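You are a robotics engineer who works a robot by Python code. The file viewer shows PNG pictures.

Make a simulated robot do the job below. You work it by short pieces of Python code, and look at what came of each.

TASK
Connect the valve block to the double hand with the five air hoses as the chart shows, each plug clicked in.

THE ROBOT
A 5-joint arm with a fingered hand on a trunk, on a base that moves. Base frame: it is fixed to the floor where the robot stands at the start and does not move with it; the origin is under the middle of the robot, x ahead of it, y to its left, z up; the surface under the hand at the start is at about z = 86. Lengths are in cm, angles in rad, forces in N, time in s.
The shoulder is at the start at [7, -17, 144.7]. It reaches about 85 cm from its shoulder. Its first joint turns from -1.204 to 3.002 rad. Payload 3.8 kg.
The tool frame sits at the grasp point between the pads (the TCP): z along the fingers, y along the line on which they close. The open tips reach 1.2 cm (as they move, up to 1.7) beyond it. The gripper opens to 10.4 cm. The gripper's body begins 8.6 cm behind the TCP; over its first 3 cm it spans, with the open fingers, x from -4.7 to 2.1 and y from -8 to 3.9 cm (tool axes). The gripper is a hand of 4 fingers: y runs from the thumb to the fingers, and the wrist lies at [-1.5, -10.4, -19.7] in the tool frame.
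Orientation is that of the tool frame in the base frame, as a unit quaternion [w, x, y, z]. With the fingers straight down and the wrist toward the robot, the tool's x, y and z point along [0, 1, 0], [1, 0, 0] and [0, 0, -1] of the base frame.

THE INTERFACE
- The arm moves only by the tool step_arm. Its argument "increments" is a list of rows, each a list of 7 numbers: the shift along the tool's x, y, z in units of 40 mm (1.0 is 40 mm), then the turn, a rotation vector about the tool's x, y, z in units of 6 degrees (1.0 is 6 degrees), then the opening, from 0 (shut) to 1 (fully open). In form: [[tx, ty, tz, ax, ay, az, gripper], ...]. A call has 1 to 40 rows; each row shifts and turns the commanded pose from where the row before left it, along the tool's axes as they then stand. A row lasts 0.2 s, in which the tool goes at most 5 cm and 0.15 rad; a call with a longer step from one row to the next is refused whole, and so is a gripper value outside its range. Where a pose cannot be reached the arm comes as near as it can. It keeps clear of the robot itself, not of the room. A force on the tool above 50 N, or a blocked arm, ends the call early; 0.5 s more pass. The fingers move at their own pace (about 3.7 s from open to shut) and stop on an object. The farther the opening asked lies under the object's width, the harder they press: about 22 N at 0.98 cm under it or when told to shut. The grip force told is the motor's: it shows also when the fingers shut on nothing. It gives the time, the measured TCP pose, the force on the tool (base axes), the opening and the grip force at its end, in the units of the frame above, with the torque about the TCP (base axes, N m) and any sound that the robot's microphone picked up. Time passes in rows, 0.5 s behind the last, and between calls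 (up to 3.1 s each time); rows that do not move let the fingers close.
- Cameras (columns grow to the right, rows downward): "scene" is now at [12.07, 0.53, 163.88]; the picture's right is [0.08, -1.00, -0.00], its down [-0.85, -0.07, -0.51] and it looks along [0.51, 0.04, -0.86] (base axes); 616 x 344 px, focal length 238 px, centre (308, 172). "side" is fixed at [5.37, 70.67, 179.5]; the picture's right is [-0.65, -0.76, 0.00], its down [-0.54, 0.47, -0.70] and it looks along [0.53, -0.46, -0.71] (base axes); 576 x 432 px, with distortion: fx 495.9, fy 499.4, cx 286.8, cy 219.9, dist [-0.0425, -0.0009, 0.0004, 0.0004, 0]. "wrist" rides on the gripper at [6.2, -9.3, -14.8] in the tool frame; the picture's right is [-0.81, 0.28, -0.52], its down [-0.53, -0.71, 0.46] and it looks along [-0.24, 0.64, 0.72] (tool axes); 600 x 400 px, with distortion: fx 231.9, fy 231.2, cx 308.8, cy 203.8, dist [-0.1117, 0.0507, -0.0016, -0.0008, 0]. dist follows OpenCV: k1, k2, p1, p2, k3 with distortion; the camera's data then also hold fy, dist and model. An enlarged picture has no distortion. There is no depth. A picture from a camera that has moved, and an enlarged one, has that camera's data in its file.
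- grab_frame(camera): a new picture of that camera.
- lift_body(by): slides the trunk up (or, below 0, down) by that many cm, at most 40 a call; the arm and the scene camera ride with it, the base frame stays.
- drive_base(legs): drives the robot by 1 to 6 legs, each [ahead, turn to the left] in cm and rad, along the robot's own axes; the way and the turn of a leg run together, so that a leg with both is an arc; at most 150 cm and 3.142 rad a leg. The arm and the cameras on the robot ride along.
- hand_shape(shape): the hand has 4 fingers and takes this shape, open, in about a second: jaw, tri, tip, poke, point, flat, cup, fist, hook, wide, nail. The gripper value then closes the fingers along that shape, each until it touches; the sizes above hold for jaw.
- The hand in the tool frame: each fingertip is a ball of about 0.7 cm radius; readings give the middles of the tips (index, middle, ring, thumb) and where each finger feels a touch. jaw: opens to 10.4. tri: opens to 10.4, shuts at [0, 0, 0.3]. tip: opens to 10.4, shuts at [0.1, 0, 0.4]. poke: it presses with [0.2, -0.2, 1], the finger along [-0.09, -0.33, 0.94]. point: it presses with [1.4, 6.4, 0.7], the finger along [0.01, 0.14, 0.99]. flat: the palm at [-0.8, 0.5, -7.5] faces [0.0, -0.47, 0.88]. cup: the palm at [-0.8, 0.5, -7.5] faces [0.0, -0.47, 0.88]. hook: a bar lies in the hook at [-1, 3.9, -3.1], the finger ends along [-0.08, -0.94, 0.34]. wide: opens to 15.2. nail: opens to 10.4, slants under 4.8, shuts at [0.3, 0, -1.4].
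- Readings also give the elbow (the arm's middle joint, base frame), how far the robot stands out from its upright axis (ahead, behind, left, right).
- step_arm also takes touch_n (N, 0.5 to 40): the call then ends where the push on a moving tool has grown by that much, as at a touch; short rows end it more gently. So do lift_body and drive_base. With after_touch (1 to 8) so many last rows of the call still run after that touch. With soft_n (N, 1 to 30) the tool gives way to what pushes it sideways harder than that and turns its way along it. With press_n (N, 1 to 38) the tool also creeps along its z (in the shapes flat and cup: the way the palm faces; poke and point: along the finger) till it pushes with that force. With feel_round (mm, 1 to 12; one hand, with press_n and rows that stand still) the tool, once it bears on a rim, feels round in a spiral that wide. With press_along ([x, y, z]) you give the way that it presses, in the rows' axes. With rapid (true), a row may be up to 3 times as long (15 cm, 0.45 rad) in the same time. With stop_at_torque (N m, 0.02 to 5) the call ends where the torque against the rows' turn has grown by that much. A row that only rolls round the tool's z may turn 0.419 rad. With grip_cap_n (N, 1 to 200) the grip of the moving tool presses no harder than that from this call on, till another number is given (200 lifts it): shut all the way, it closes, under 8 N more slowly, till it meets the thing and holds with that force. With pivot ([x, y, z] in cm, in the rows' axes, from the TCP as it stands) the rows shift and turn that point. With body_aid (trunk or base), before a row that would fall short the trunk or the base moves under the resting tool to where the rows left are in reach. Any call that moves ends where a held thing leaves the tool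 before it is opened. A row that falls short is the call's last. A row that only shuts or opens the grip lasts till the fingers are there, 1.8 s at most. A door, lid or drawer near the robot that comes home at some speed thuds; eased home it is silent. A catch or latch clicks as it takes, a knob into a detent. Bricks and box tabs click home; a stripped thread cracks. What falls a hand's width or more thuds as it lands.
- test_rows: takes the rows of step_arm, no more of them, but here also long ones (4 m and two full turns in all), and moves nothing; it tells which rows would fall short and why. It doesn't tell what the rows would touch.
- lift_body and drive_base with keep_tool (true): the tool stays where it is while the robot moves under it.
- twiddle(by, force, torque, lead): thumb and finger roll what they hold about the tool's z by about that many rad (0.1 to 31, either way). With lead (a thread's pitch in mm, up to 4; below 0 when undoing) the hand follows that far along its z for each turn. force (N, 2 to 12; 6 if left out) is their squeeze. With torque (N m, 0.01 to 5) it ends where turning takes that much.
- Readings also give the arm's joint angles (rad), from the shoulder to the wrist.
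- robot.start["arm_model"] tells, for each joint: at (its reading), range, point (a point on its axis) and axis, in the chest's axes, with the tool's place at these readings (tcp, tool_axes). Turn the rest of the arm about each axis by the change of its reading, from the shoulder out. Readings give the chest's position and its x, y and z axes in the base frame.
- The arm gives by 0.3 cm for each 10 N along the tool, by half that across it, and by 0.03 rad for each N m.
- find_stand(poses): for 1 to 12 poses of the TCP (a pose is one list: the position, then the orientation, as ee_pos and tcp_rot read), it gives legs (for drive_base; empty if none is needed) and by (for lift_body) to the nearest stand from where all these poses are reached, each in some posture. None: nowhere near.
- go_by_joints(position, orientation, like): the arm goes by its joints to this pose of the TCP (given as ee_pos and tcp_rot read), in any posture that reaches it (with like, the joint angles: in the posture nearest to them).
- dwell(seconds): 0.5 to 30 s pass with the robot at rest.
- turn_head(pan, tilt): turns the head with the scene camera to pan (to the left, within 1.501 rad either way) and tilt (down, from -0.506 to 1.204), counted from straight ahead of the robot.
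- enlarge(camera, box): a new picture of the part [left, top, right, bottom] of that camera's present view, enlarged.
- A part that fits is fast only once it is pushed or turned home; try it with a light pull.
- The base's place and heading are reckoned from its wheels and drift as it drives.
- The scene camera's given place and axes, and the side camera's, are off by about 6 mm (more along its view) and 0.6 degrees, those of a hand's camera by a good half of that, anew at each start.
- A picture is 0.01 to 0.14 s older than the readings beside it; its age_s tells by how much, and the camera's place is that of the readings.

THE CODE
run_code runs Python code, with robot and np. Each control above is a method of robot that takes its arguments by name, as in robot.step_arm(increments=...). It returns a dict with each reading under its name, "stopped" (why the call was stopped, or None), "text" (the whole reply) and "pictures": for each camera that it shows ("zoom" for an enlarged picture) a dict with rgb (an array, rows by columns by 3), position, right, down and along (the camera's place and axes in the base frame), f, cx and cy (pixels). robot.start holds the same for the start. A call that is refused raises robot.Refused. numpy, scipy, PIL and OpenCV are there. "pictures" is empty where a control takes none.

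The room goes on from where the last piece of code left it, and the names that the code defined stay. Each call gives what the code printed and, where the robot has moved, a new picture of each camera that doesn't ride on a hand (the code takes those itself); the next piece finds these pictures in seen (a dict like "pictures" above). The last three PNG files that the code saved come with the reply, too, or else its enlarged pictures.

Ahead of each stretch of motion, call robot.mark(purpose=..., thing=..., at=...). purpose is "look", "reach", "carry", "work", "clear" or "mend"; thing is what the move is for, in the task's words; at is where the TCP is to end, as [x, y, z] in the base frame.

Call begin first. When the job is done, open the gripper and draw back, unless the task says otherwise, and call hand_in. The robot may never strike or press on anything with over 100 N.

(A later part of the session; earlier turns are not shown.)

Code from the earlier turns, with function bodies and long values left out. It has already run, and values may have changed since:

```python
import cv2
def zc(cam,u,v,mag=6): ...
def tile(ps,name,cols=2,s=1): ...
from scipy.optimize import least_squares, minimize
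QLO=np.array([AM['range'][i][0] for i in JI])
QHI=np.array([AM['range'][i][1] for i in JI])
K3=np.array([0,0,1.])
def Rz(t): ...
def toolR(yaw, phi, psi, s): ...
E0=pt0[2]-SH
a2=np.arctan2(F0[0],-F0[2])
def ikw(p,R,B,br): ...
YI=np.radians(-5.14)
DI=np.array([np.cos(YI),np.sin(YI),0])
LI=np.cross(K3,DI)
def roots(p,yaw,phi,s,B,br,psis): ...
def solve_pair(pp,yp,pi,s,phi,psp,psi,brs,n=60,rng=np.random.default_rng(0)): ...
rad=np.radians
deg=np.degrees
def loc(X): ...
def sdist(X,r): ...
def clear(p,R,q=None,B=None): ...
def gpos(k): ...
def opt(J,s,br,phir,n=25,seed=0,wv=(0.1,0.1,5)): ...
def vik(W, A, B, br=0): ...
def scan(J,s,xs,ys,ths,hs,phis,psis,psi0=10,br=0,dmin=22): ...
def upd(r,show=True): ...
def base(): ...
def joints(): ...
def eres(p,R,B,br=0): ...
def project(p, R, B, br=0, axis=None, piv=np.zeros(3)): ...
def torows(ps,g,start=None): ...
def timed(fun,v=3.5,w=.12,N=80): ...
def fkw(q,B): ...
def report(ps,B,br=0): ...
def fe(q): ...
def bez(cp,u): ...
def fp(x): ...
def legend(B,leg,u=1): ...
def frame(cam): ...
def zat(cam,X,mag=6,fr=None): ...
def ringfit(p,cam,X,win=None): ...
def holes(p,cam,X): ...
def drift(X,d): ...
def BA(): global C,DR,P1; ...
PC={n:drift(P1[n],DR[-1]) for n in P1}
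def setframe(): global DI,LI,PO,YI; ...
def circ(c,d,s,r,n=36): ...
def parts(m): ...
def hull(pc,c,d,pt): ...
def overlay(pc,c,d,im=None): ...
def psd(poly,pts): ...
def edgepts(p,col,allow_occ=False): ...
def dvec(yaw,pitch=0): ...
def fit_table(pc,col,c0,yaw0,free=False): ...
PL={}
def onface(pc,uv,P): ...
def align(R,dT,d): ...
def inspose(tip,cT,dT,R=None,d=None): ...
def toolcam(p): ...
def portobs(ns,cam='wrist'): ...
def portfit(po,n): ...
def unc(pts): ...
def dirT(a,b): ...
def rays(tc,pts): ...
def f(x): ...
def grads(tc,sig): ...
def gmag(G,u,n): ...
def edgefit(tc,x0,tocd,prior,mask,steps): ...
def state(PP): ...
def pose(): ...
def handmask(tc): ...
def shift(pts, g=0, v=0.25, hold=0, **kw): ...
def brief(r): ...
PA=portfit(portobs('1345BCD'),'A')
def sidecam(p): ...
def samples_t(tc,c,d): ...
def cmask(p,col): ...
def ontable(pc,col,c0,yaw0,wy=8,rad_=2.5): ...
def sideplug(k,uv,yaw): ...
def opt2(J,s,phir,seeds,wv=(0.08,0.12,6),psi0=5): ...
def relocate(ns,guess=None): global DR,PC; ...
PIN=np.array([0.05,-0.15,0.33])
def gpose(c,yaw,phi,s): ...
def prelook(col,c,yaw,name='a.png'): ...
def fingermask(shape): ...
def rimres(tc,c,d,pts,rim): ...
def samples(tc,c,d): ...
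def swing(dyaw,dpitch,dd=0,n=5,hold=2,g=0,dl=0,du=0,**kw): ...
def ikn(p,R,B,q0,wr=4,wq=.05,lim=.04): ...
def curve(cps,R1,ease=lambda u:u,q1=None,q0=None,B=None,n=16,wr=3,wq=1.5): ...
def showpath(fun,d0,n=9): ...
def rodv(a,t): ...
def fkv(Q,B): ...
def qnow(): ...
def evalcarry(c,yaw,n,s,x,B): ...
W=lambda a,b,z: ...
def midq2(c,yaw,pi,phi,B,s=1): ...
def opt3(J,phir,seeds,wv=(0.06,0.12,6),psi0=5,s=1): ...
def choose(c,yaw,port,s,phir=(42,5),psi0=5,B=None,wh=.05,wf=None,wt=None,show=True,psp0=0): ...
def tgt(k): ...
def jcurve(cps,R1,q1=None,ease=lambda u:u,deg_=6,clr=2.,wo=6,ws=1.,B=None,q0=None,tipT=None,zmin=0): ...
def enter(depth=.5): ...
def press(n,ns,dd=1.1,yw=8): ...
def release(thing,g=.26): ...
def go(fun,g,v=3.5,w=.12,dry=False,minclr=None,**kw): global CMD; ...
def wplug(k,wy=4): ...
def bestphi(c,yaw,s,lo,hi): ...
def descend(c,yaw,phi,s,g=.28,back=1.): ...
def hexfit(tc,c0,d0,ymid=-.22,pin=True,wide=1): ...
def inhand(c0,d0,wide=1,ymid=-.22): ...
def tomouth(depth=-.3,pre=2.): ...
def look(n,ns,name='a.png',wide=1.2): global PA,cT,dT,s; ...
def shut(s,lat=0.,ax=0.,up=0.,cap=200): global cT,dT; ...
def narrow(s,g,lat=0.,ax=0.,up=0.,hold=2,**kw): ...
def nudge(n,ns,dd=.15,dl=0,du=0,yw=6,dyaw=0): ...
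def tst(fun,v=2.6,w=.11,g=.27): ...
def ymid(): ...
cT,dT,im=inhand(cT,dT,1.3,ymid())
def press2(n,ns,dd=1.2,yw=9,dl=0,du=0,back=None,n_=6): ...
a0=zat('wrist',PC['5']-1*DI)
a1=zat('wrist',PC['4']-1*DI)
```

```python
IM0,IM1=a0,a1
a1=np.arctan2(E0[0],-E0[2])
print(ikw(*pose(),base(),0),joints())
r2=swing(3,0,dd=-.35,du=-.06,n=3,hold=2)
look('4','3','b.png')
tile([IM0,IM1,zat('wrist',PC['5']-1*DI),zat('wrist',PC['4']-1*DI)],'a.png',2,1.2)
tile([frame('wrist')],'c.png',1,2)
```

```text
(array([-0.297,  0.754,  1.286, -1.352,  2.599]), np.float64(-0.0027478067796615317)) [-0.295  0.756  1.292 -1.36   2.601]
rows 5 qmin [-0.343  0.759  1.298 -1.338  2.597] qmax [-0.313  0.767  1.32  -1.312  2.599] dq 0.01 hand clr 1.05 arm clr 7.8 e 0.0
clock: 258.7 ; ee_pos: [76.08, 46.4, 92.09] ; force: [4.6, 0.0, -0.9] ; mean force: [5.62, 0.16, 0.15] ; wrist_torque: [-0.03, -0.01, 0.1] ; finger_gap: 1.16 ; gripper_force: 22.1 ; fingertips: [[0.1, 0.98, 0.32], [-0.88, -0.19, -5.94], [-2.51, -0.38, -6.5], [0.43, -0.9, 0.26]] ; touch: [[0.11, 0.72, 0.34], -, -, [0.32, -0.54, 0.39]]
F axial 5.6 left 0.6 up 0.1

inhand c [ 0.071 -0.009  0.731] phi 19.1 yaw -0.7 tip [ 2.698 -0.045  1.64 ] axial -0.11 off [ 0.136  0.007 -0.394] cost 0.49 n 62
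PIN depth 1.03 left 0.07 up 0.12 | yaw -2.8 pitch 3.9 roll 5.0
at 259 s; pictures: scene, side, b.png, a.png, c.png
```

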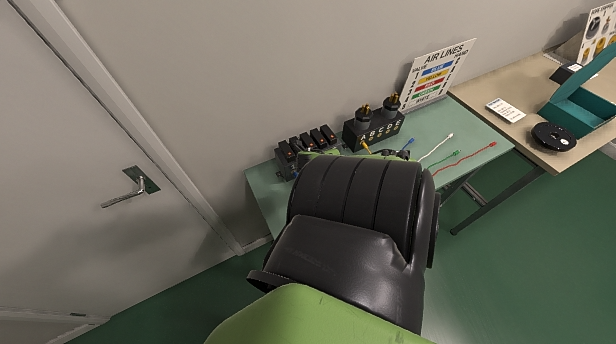

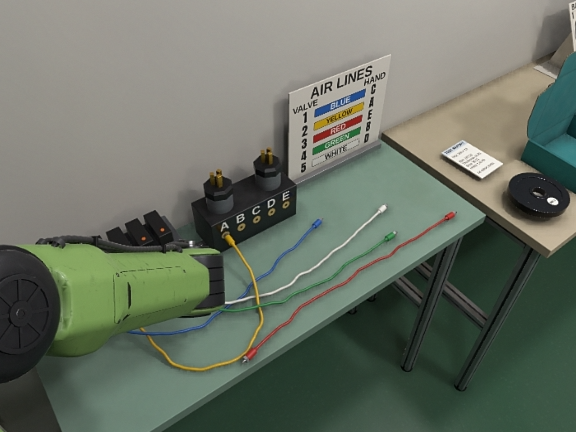

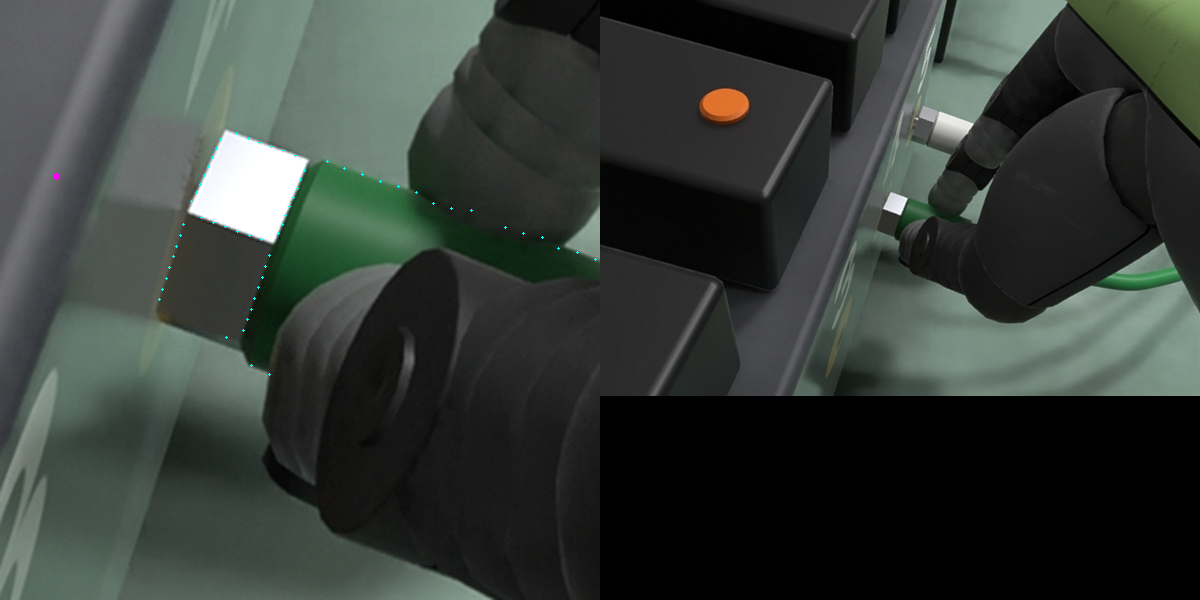

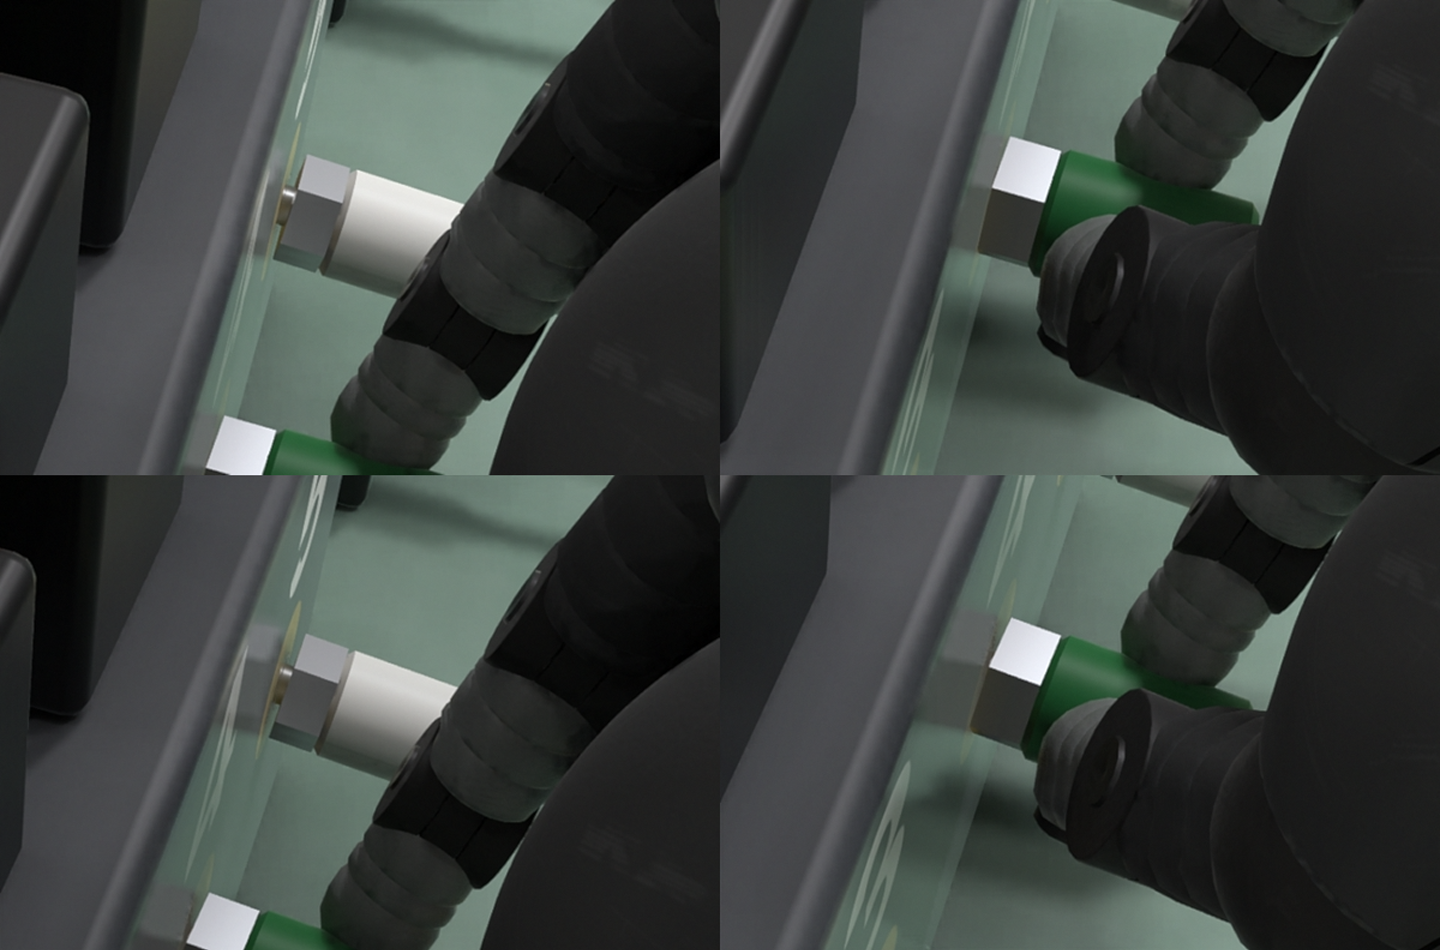

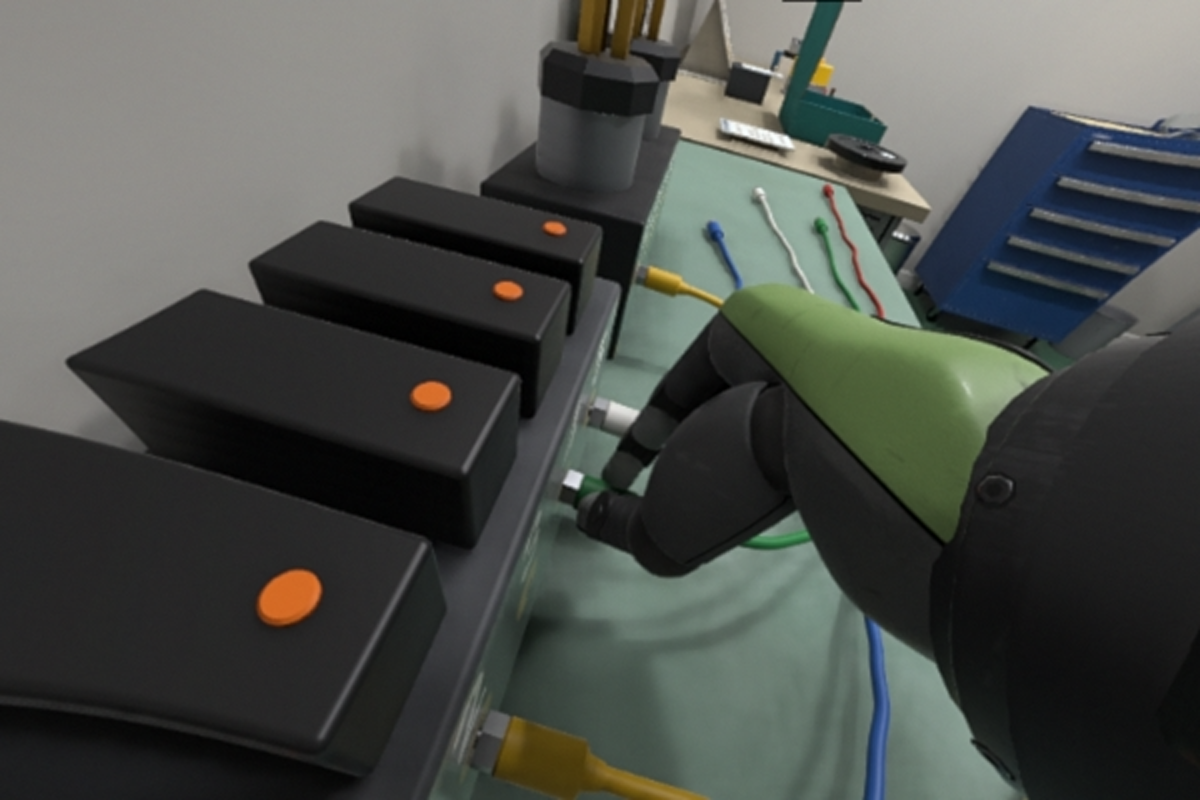

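```python
release('green hose, plug in valve port 4',g=.26)
tile([zat('wrist',PC[n]-.8*DI) for n in '245A'],'a.png',2,1.4)
```

```text
clock: 261.8 ; ee_pos: [76.2, 46.52, 92.1] ; force: [0.1, 0.0, -0.7] ; mean force: [0.38, -0.24, 0.64] ; wrist_torque: [0.0, -0.01, -0.04] ; finger_gap: 2.89 ; gripper_force: 0.1 ; fingertips: [[0.18, 2.14, 0.38], [-0.94, -0.45, -4.7], [-2.53, -0.69, -5.61], [0.09, -2.2, 0.32]]
at 262 s; pictures: scene, side, a.png
```

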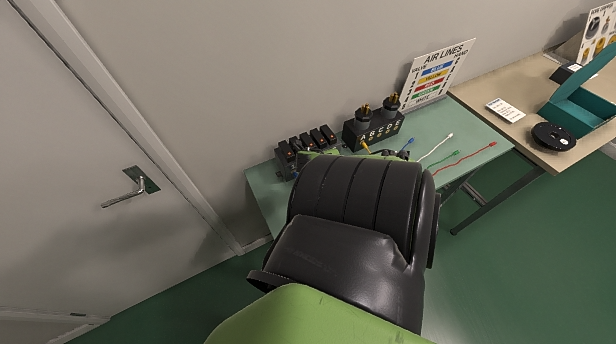

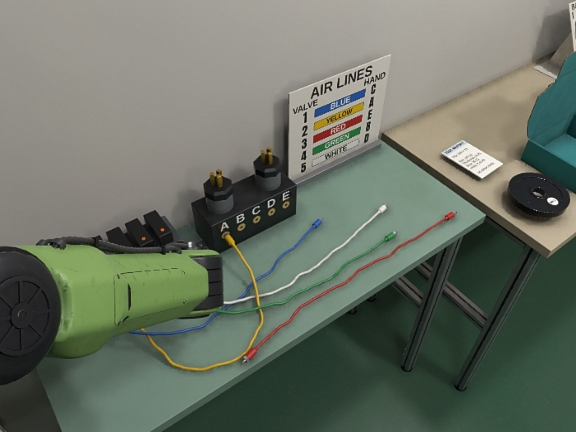

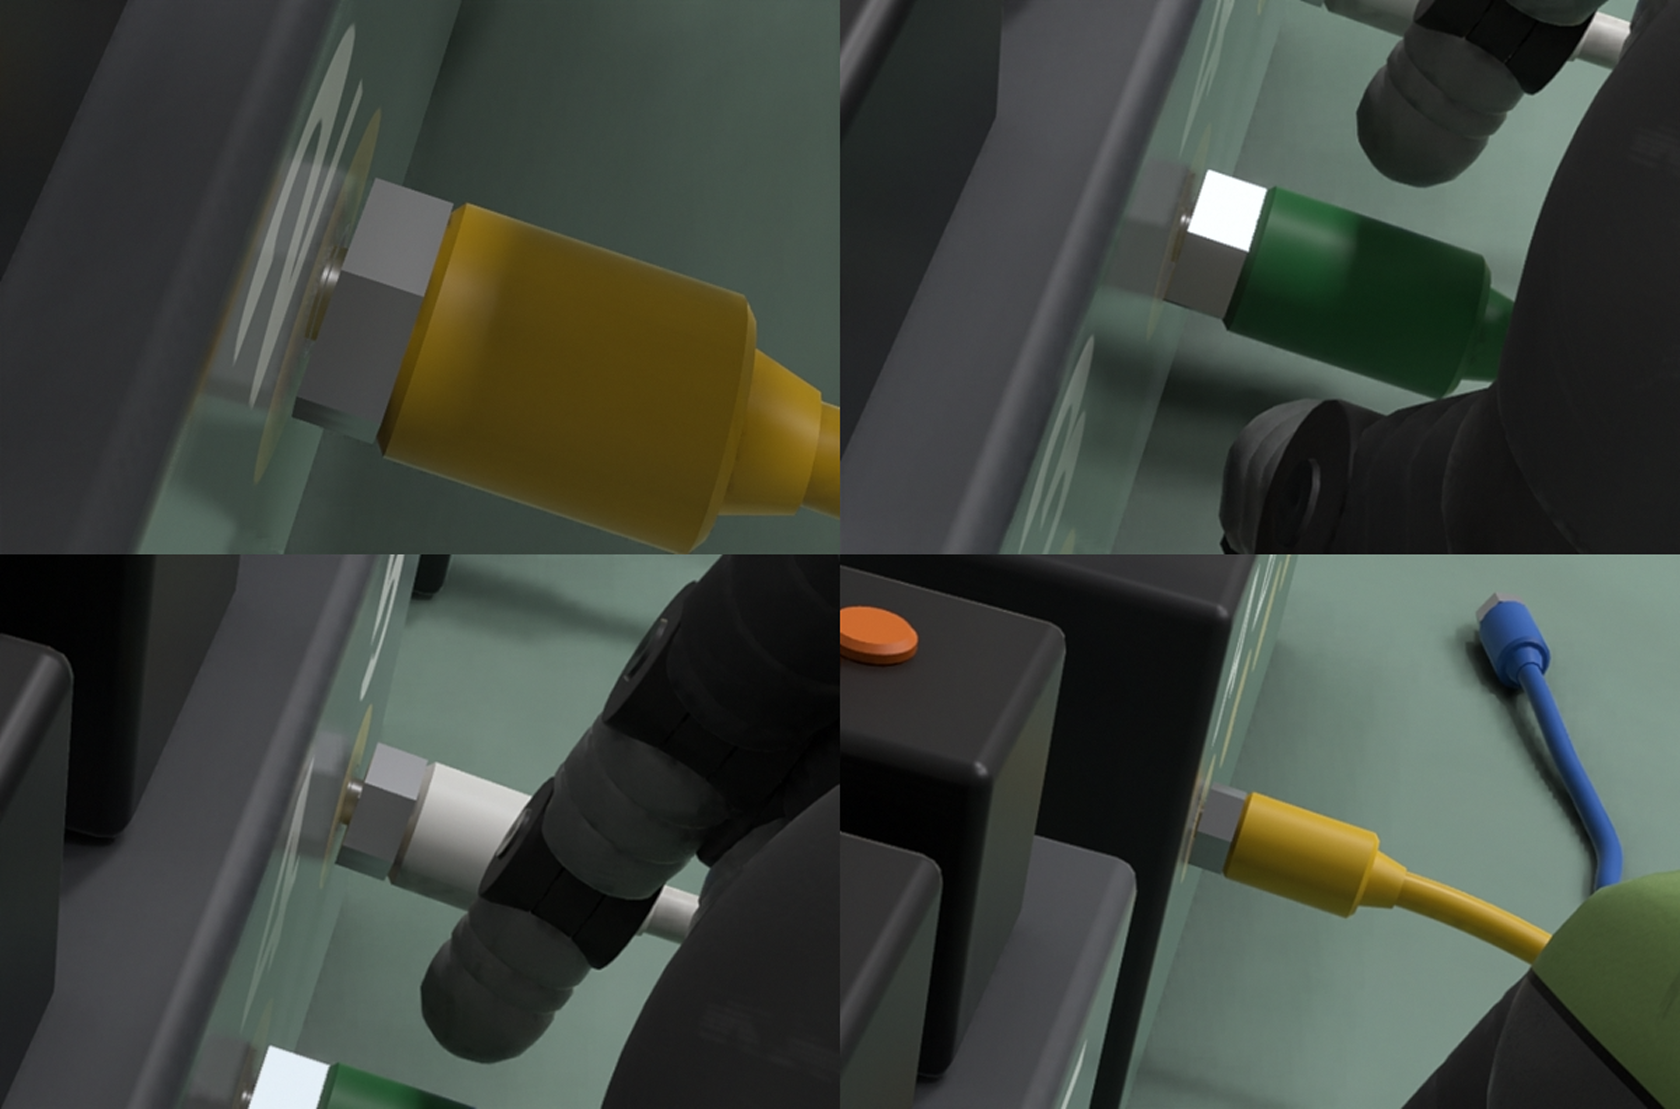

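```python
p,R=pose()
cg,dg,im=inhand(np.array([-.05,0,.55]),dT,1.3,0.)
Xg=p+R@cg;print(loc(Xg),loc(PA))
Xw=PA-4.5*LI+(0.85-2.78)*DI+[0,0,.1]
phi=rad(27)
pw_,Rw=project(Xw,toolR(YI-rad(3),phi,0,1),base(),axis=dvec(YI-rad(3)),piv=np.array([.05,-.05,.3]))
print(pw_,deg(np.arcsin(Rw[2,1])))
fun=curve([p+[0,0,3.2]-.5*DI,p+[0,0,3.6]-1.2*DI-2.25*LI,pw_+[0,0,3.4]-.5*DI,pw_],Rw,wq=.1,q0=joints())
showpath(fun,dirT(phi,0),11);tst(fun,.8,.1,.24)
```

```text
inhand c [ 0.078 -0.006  0.51 ] phi 16.0 yaw -4.4 tip [ 2.742 -0.217  1.274] axial -0.04 off [ 0.057  0.003 -0.2  ] cost 0.30 n 68
[[ -1.736 -13.5    91.504]] [[  0.099 -13.664  91.453]]
[75.763 41.529 91.801] 4.578105936945307
[ -2.  -13.2  92. ] [-0.33  0.76  1.31 -1.32  2.59] [-9. -4.  5.] 1.1
[ -2.2 -13.4  93.1] [-0.36  0.79  1.37 -1.35  2.62] [-9. -3.  6.] 1.4
[ -2.4 -13.8  93.9] [-0.4   0.81  1.4  -1.36  2.65] [-9. -2.  6.] 1.6
[ -2.6 -14.4  94.5] [-0.43  0.82  1.43 -1.36  2.68] [-9. -1.  7.] 1.8
[ -2.7 -15.   94.8] [-0.46  0.84  1.44 -1.35  2.7 ] [-8. -1.  7.] 1.9
[ -2.7 -15.8  94.9] [-0.48  0.85  1.43 -1.33  2.72] [-8.  0.  7.] 2.0
[ -2.7 -16.5  94.8] [-0.49  0.86  1.42 -1.3   2.74] [-8.  0.  7.] 2.0
[ -2.6 -17.1  94.4] [-0.49  0.86  1.39 -1.27  2.74] [-8.  1.  7.] 1.9
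[ -2.4 -17.7  93.9] [-0.48  0.85  1.35 -1.23  2.74] [-8.  1.  6.] 1.7
[ -2.2 -18.   93. ] [-0.46  0.84  1.31 -1.19  2.72] [-8.  1.  6.] 1.5
[ -2.  -18.2  91.8] [-0.43  0.82  1.24 -1.14  2.7 ] [-8. -0.  5.] 1.3
14 every row is in reach fingertips at the last pose, as now bent (base frame): [[75.4, 39.3, 91.6], [72.6, 42.5,
at 262 s; pictures: scene, side, 828_zoom.png
```

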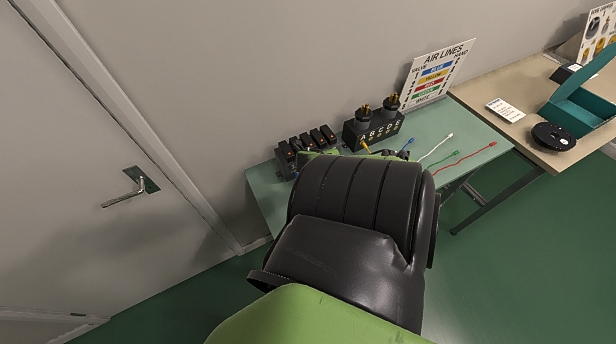

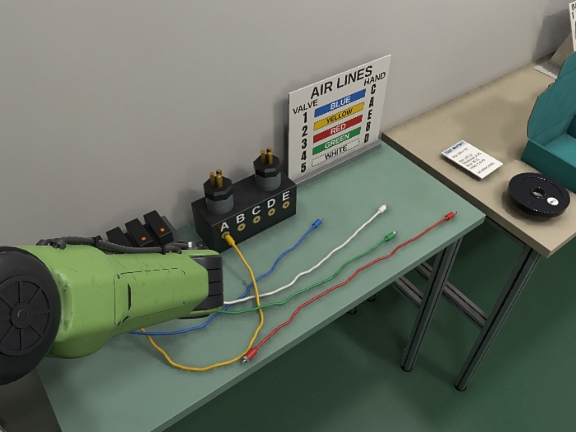

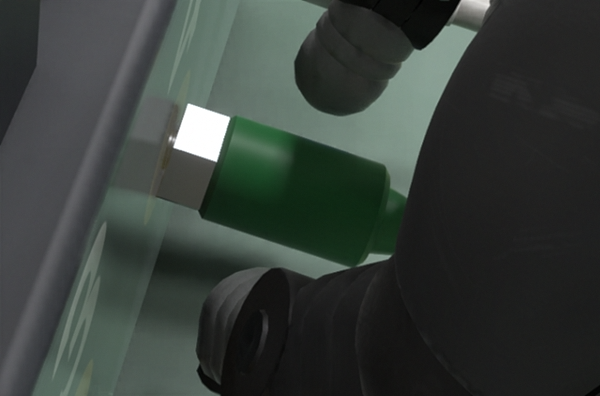

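```python
robot.mark(purpose='reach',thing='white hose, plug in valve port 5 (pull check)',at=pw_.round(1).tolist())
r=go(fun,.26,v=.8,w=.1,minclr=1,touch_n=4)
cT,dT,im=inhand(np.array([.05,-.05,.3]),dirT(phi-rad(4),0),1.5,-.05);tile([im,zc('wrist',290,235,2.5)],'a.png',2,1)
```

```text
rows 14 qmin [-0.49   0.769  1.243 -1.363  2.598] qmax [-0.334  0.859  1.436 -1.139  2.744] dq 0.04 hand clr 1.18 arm clr 8.3 e 0.0
clock: 265.9 ; ee_pos: [75.39, 41.36, 91.81] ; force: [-0.6, -0.9, -0.2] ; wrist_torque: [0.01, 0.01, -0.02] ; finger_gap: 2.89 ; gripper_force: 0.0 ; fingertips: [[0.18, 2.14, 0.38], [-0.94, -0.45, -4.7], [-2.53, -0.69, -5.61], [0.09, -2.2, 0.32]]
err [-0.436 -0.325 -0.246] [-0.015  0.308  0.362]
inhand c [ 0.303 -0.091  1.092] phi 16.1 yaw -4.6 tip [ 2.966 -0.313  1.86 ] axial -0.42 off [ 0.196  0.007 -0.677] cost 0.71 n 57
at 266 s; pictures: scene, side, a.png
```

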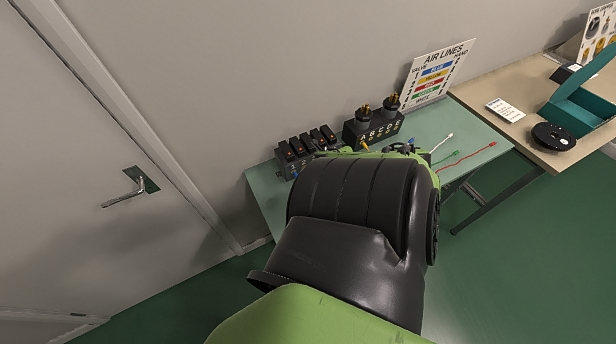

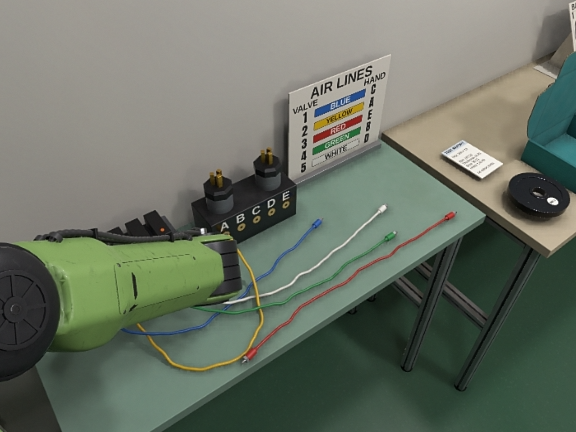

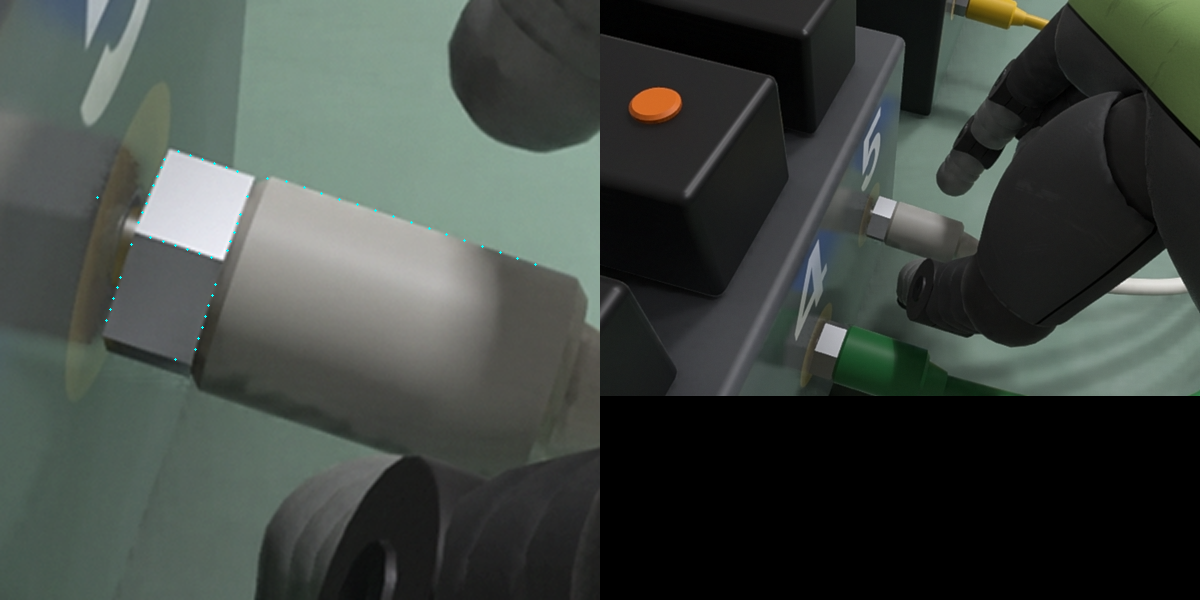

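```python
robot.mark(purpose='work',thing='white hose, plug in valve port 5 (press and pull check)',at=pw_.round(1).tolist())
cT=np.array([.05,-.05,.3]);dT=dirT(phi,0)
r=shift([[.42,.36,.02]],g=.21,v=.3)
r=upd(robot.step_arm(increments=[[0,0,0,0,0,0,0]]*3),False);brief(r)
cT,dT,im=inhand(np.array([.05,-.05,.3]),dirT(phi-rad(7),0),1.5,ymid());tile([im,zc('wrist',290,235,2.5)],'a.png',2,1)
```

```text
clock: 266.8 ; ee_pos: [75.8, 41.61, 91.59] ; force: [-0.4, -0.6, 0.4] ; wrist_torque: [-0.03, 0.0, -0.06] ; finger_gap: 2.2 ; gripper_force: 0.1 ; fingertips: [[0.06, 1.39, 0.27], [-0.86, -0.42, -4.84], [-2.51, -0.69, -5.78], [0.02, -1.49, 0.13]] ; touch: [[0.03, 0.83, 0.42], -, -, -]
clock: 268.5 ; ee_pos: [75.79, 41.64, 91.61] ; force: [-0.8, -0.9, 0.9] ; mean force: [-0.11, -0.21, 1.08] ; wrist_torque: [0.01, -0.02, 0.0] ; finger_gap: 1.29 ; gripper_force: 22.0 ; fingertips: [[0.18, 1.2, 0.32], [-0.77, -0.35, -5.7], [-2.54, -0.64, -6.39], [0.07, -1.08, 0.26]] ; touch: [[0.14, 0.75, 0.43], -, -, [-0.04, -0.59, 0.4]]
inhand c [0.02  0.033 0.431] phi 20.7 yaw -2.8 tip [ 2.618 -0.102  1.412] axial 0.03 off [ 0.054  0.009 -0.141] cost 0.29 n 83
at 268 s; pictures: scene, side, a.png
```

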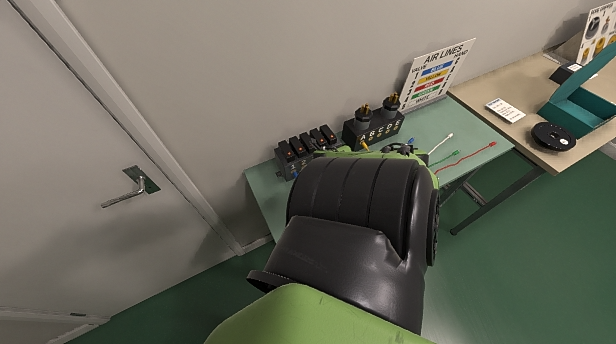

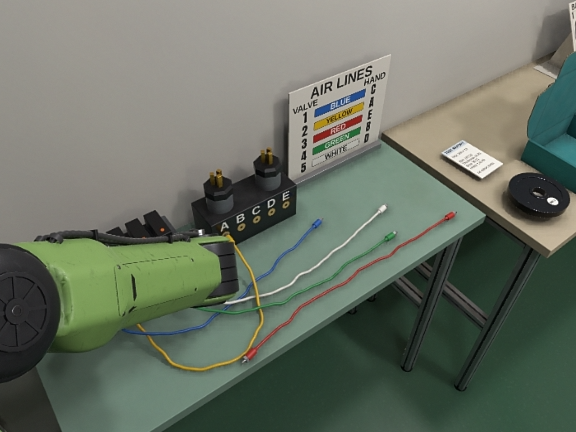

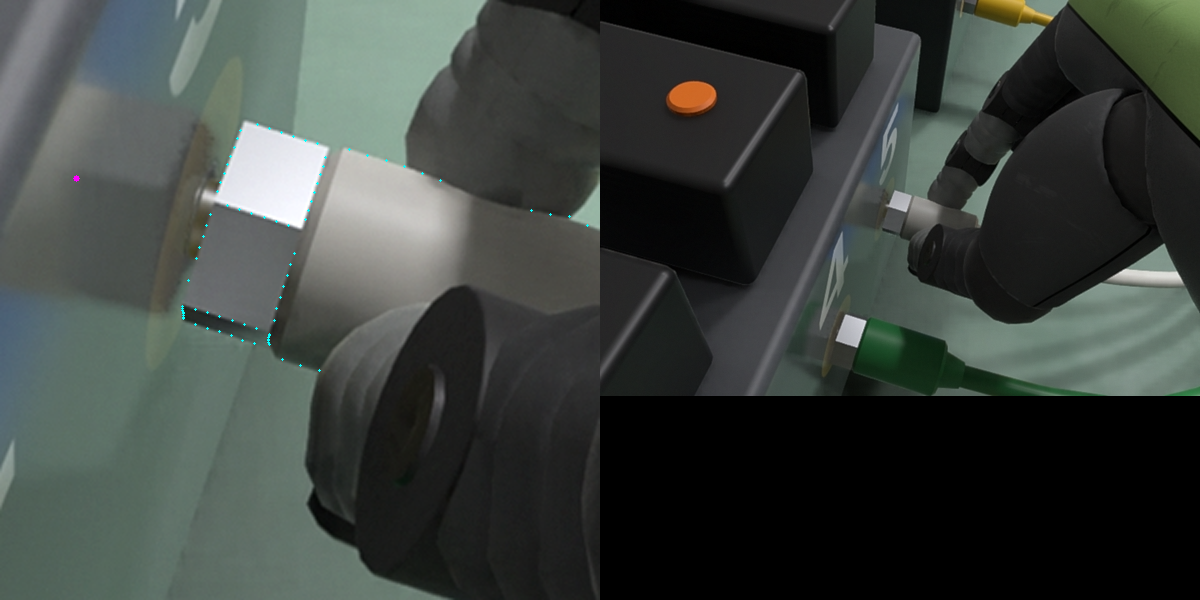

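```python
r=swing(-6,0,dd=.85,du=.27,dl=-.02,n=5,hold=2)
cT,dT,i1=inhand(cT,dT,1.5,ymid());state(PA-4.5*LI)
F=np.array(r['mean force'])@DI
r=swing(8,0,dd=(F-5)/13,du=-.08,n=5,hold=2)
cT,dT,i2=inhand(cT,dT,1.5,ymid());state(PA-4.5*LI)
tile([i1,i2],'a.png',2,1)
```

```text
rows 7 qmin [-0.396  0.794  1.168 -1.226  2.672] qmax [-0.316  0.812  1.22  -1.155  2.68 ] dq 0.02 hand clr 0.09 arm clr 7.0 e 0.0
clock: 270.1 ; ee_pos: [75.97, 41.71, 91.87] ; force: [-8.4, 1.0, 1.0] ; mean force: [-9.18, 0.66, 1.27] ; wrist_torque: [0.02, 0.06, -0.05] ; finger_gap: 1.28 ; gripper_force: 22.5 ; fingertips: [[0.18, 1.2, 0.32], [-0.83, -0.33, -5.96], [-2.49, -0.4, -6.64], [-0.23, -0.9, 0.05]] ; touch: [[-0.01, 0.78, 0.38], -, -, [-0.21, -0.61, 0.29]]
F axial -9.2 left -0.1 up 1.3
inhand c [-0.204  0.101  0.38 ] phi 20.9 yaw -12.3 tip [ 2.334 -0.492  1.348] axial 0.26 off [ 0.066  0.004 -0.171] cost 0.21 n 61
PIN depth 0.84 left 0.18 up 0.18 | yaw 3.9 pitch 4.5 roll 5.8
rows 7 qmin [-0.461  0.798  1.204 -1.214  2.688] qmax [-0.357  0.827  1.273 -1.121  2.696] dq 0.03 hand clr 1.06 arm clr 7.9 e 0.0
clock: 271.6 ; ee_pos: [75.79, 41.86, 91.85] ; force: [3.0, -0.7, -0.9] ; mean force: [1.85, -1.09, -1.18] ; wrist_torque: [-0.03, 0.0, 0.0] ; finger_gap: 1.3 ; gripper_force: 22.0 ; fingertips: [[0.22, 1.14, 0.23], [-0.83, -0.33, -5.96], [-2.49, -0.4, -6.64], [0.32, -1.14, 0.19]] ; touch: [[0.06, 0.88, 0.49], -, -, [0.15, -0.57, 0.33]]
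F axial 1.9 left -0.9 up -1.2
inhand c [0.117 0.046 0.511] phi 23.0 yaw -0.0 tip [2.676 0.044 1.597] axial -0.10 off [ 0.073  0.008 -0.172] cost 0.30 n 82
PIN depth 1.03 left 0.00 up 0.10 | yaw -0.2 pitch 3.5 roll 4.5
at 272 s; pictures: scene, side, a.png
```

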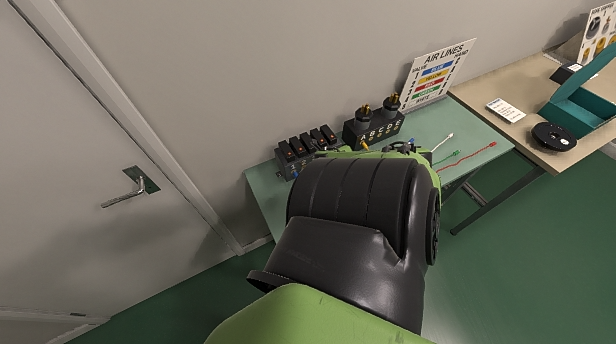

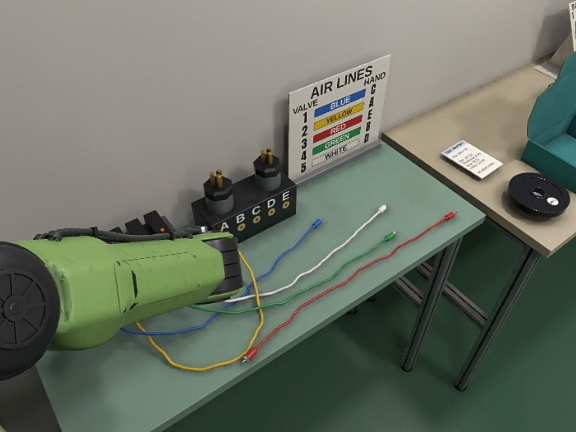

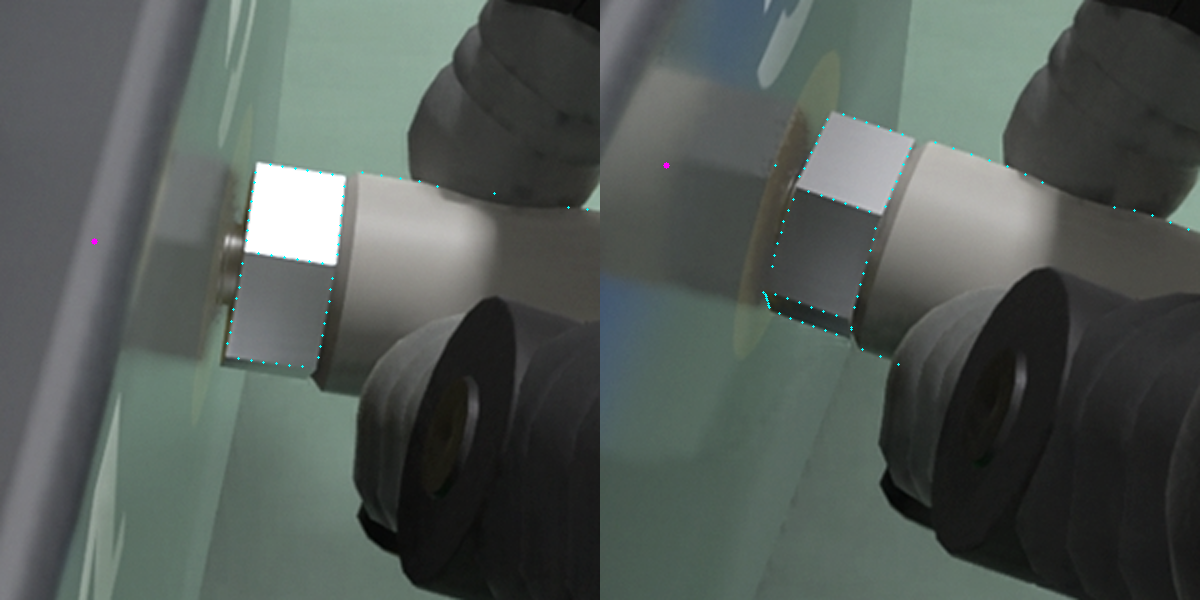

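```python
r=swing(2.5,0,dd=-.28,du=-.03,n=2,hold=2)
cT,dT,i2=inhand(cT,dT,1.5,ymid());state(PA-4.5*LI)
release('white hose, plug in valve port 5',g=.26)
im2=sideplug('rL',(251,354),99)
tile([i2,zat('wrist',PC['5']-.8*DI),im2],'a.png',3,1)
```

```text
rows 4 qmin [-0.487  0.831  1.265 -1.083  2.688] qmax [-0.468  0.838  1.274 -1.06   2.69 ] dq 0.02 hand clr 1.64 arm clr 9.6 e 0.0
clock: 272.5 ; ee_pos: [75.58, 41.79, 91.96] ; force: [6.2, -0.9, -2.6] ; mean force: [5.45, -0.16, -1.73] ; wrist_torque: [0.01, 0.0, 0.03] ; finger_gap: 1.31 ; gripper_force: 21.6 ; fingertips: [[0.22, 1.14, 0.23], [-0.83, -0.33, -5.96], [-2.49, -0.4, -6.64], [0.45, -1.14, 0.21]] ; touch: [[0.18, 0.69, 0.37], -, -, [0.32, -0.68, 0.36]]
F axial 5.4 left 0.3 up -1.7
inhand c [0.186 0.038 0.556] phi 23.8 yaw 2.3 tip [2.728 0.149 1.677] axial -0.18 off [ 0.08   0.009 -0.182] cost 0.28 n 82
PIN depth 1.08 left 0.09 up 0.12 | yaw -0.3 pitch 3.2 roll 3.5
clock: 275.3 ; ee_pos: [75.67, 41.77, 91.94] ; force: [-1.0, -0.7, -0.6] ; mean force: [0.61, -0.54, -0.04] ; wrist_torque: [-0.01, 0.01, 0.03] ; finger_gap: 2.78 ; gripper_force: 0.0 ; fingertips: [[0.0, 2.13, 0.45], [-0.84, -0.37, -4.76], [-2.59, -0.69, -5.67], [0.05, -2.05, 0.27]]
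r [49.738 41.081 86.7  ] yaw 98.6 cost 1.29 n 101
at 275 s; pictures: scene, side, a.png
```

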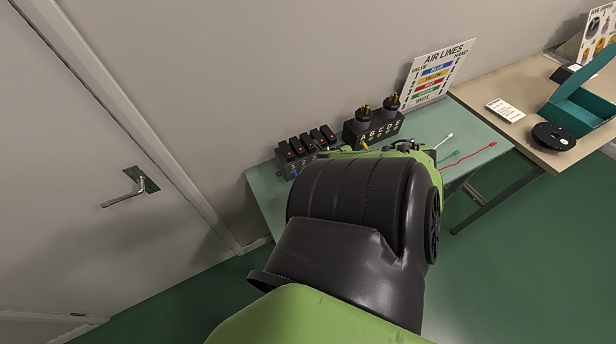

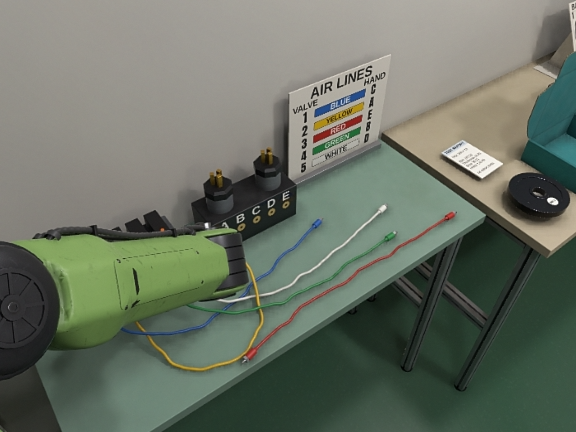

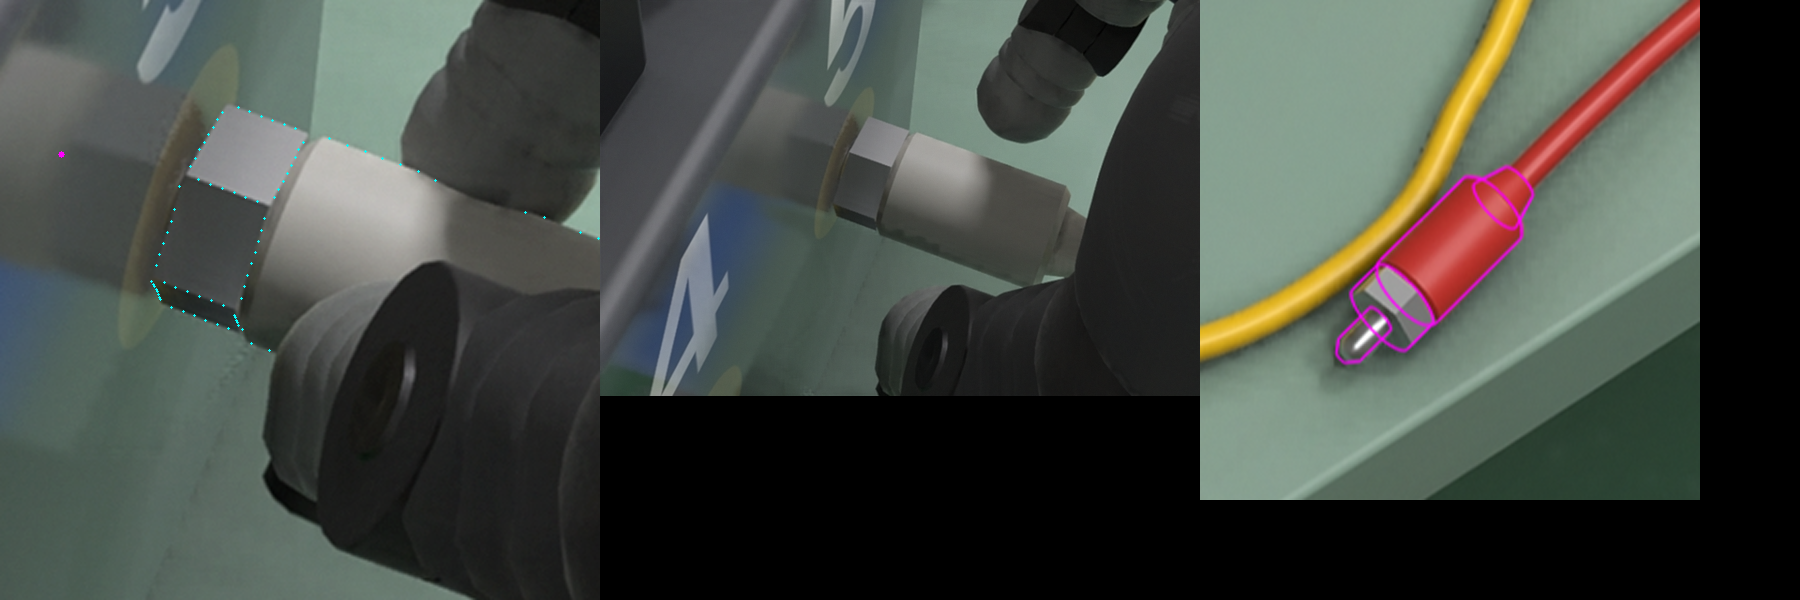

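```python
c,yaw=PL['rL']
def topview(pc,c,yaw,z,rng=10,ppc=40):
    a,b=np.meshgrid(np.linspace(rng,-rng,2*rng*ppc+1),np.linspace(-rng*.6,rng*.6,int(1.2*rng*ppc)+1))
    d=dvec(yaw);l=np.cross(K3,d);X=c[None,None]*[1,1,0]+a[...,None]*d+b[...,None]*l+z*K3
    Y=X-np.array(pc['position']);w=Y@np.array(pc['along'])
    u=pc['cx']+pc['f']*(Y@np.array(pc['right']))/w;v=pc['cy']+pc['f']*(Y@np.array(pc['down']))/w
    im=cv2.remap(np.ascontiguousarray(pc['rgb']),u.astype('f4'),v.astype('f4'),cv2.INTER_CUBIC)
    for i in range(0,im.shape[1],ppc):
        for j in range(0,im.shape[0],ppc): cv2.circle(im,(i,j),2 if (i==rng*ppc or j==int(.6*rng*ppc)) else 1,(255,255,255),-1)
    return im
pc_=sidecam(zc('side',251,350,5))
tile([topview(pc_,c,yaw,86.3)],'a.png',1,1.3)
x=choose(c,yaw,PC['3'],1,(29,4),wh=.15)
for dh in (0,-2,-3,-4,-5):
  Bq=base()+[0,0,0,dh]
  for a in (22,25,28,31):
    try:
        pg,Rg=project(c,toolR(yaw,rad(a),0,1),Bq,axis=dvec(yaw),piv=PIN)
        pb,Rb_=project(c-5*dvec(yaw),toolR(yaw,rad(a),0,1),Bq,piv=PIN)
        pf,Rf=project(c+4*dvec(yaw),toolR(yaw,rad(a),0,1),Bq,piv=PIN)
        print(dh,a,deg(np.arcsin([Rg[2,1],Rb_[2,1],Rf[2,1]])).round(1),ikw(pg,Rg,Bq,0)[0],ikw(pb,Rb_,Bq,0)[0][2])
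    except Exception as e: print(dh,a,'x')
```

```text
cost 0.3 phi,psp,psi,psi2 [28.4 -0.1  0.2 -0.9] dh,df,dt [-3.413  0.     0.   ]
    [-0.855  0.725  0.588  1.084  1.388] 0.0001    [-0.318  0.759  1.469 -1.459  2.727] 0.0  mid 0.85
0 22 x
0 25 x
0 28 x
0 31 x
-2 22 x
-2 25 x
-2 28 x
-2 31 x
-3 22 x
-3 25 x
-3 28 x
-3 31 x
-4 22 x
-4 25 x
-4 28 x
-4 31 x
-5 22 [-15.4  -0.   -4.9] [-1.144  0.915  1.052  0.637  1.579] 0.4344601777663448
-5 25 x
-5 28 x
-5 31 x
at 275 s; pictures: a.png
```

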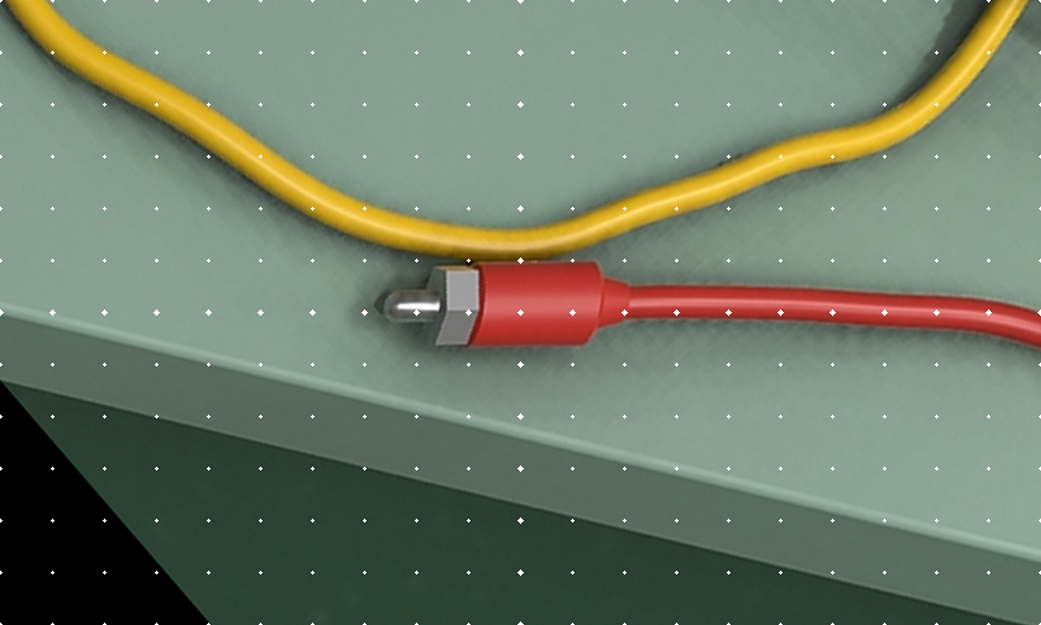

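```python
def ang(R,ph):
    d=R@dirT(ph,0);return deg([np.arctan2(d[1],d[0]),np.arcsin(d[2]),np.arcsin(R[2,1])]).round(1)
def flat(X,yaw,Bq,roll=0,q=None,piv=PIN):
    # pose with piv at X, closing line across yaw and given roll; lean is free
    def f(q):
        P,R=fkw(q,Bq);return np.r_[P+R@piv-X,20*(R[2,1]-np.sin(roll)),20*(R[:,1]@dvec(yaw))]
    so=least_squares(f,q);P,R=fkw(so.x,Bq);return so.x,deg(np.arcsin(R[:,2]@dvec(yaw))).round(1),round(so.cost,3)
qg=np.array([-.855,.725,.588,1.084,1.388])
print(a1-a2,QLO,QHI)
for dh in (0,-2,-3,-4,-5,-7):
    Bq=base()+[0,0,0,dh]
    o=flat(c+[0,0,.25],yaw,Bq,0,qg);o2=flat(c-4.5*dvec(yaw)+[0,0,.35],yaw,Bq,0,qg)
    ph=rad(o[1]-3);D=Rz(rad(-10))@DI
    pi_,Ri=project(PC['3']+1*DI,align(toolR(YI,ph,0,1),dirT(ph,0),D),Bq,axis=D,piv=PIN+2.78*dirT(ph,0))
    print(dh,o,o2,'ins',ikw(pi_,Ri,Bq,0)[0],ang(Ri,ph),clear(pi_,Ri)[8:11].round(1))
```

```text
0.19113249386442946 [-1.152 -0.401  0.035 -2.007 -3.002] [2.967 2.566 2.513 2.007 3.002]
0 (array([-0.822,  0.69 ,  0.614,  0.931,  1.277]), np.float64(21.0), np.float64(0.0)) (array([-0.773,  0.707,  0.472,  0.938,  1.213]), np.float64(13.6), np.float64(0.0)) ins [-0.152  0.681  1.265 -1.505  2.511] [-14.9   0.    4.5] [0.6 0.9 2.1]
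-2 (array([-0.845,  0.715,  0.602,  1.02 ,  1.347]), np.float64(25.4), np.float64(0.0)) (array([-0.805,  0.734,  0.472,  1.017,  1.285]), np.float64(17.8), np.float64(0.0)) ins [-0.228  0.716  1.387 -1.529  2.601] [-14.9  -0.    3.9] [0.7 1.3 2.5]
-3 (array([-0.854,  0.726,  0.591,  1.067,  1.381]), np.float64(27.6), np.float64(0.0)) (array([-0.818,  0.746,  0.465,  1.06 ,  1.319]), np.float64(19.8), np.float64(0.0)) ins [-0.264  0.735  1.443 -1.537  2.648] [-14.9   0.    3.5] [0.8 1.5 2.7]
-4 (array([-0.86 ,  0.736,  0.577,  1.116,  1.413]), np.float64(29.7), np.float64(0.0)) (array([-0.828,  0.757,  0.455,  1.105,  1.352]), np.float64(21.8), np.float64(0.0)) ins [-0.298  0.755  1.494 -1.545  2.695] [-14.9   0.    3.1] [0.9 1.6 2.9]
-5 (array([-0.864,  0.745,  0.561,  1.165,  1.445]), np.float64(31.9), np.float64(0.0)) (array([-0.836,  0.767,  0.443,  1.15 ,  1.383]), np.float64(23.8), np.float64(0.0)) ins [-0.333  0.776  1.544 -1.551  2.745] [-14.9  -0.    2.5] [0.9 1.8 3.1]
-7 (array([-0.868,  0.762,  0.522,  1.265,  1.506]), np.float64(36.2), np.float64(0.0)) (array([-0.846,  0.787,  0.41 ,  1.243,  1.442]), np.float64(27.6), np.float64(0.0)) ins [-0.401  0.822  1.636 -1.56   2.849] [-14.9   0.    1.3] [1.  2.1 3.6]
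at 275 s; pictures: none, as the robot has not moved
```

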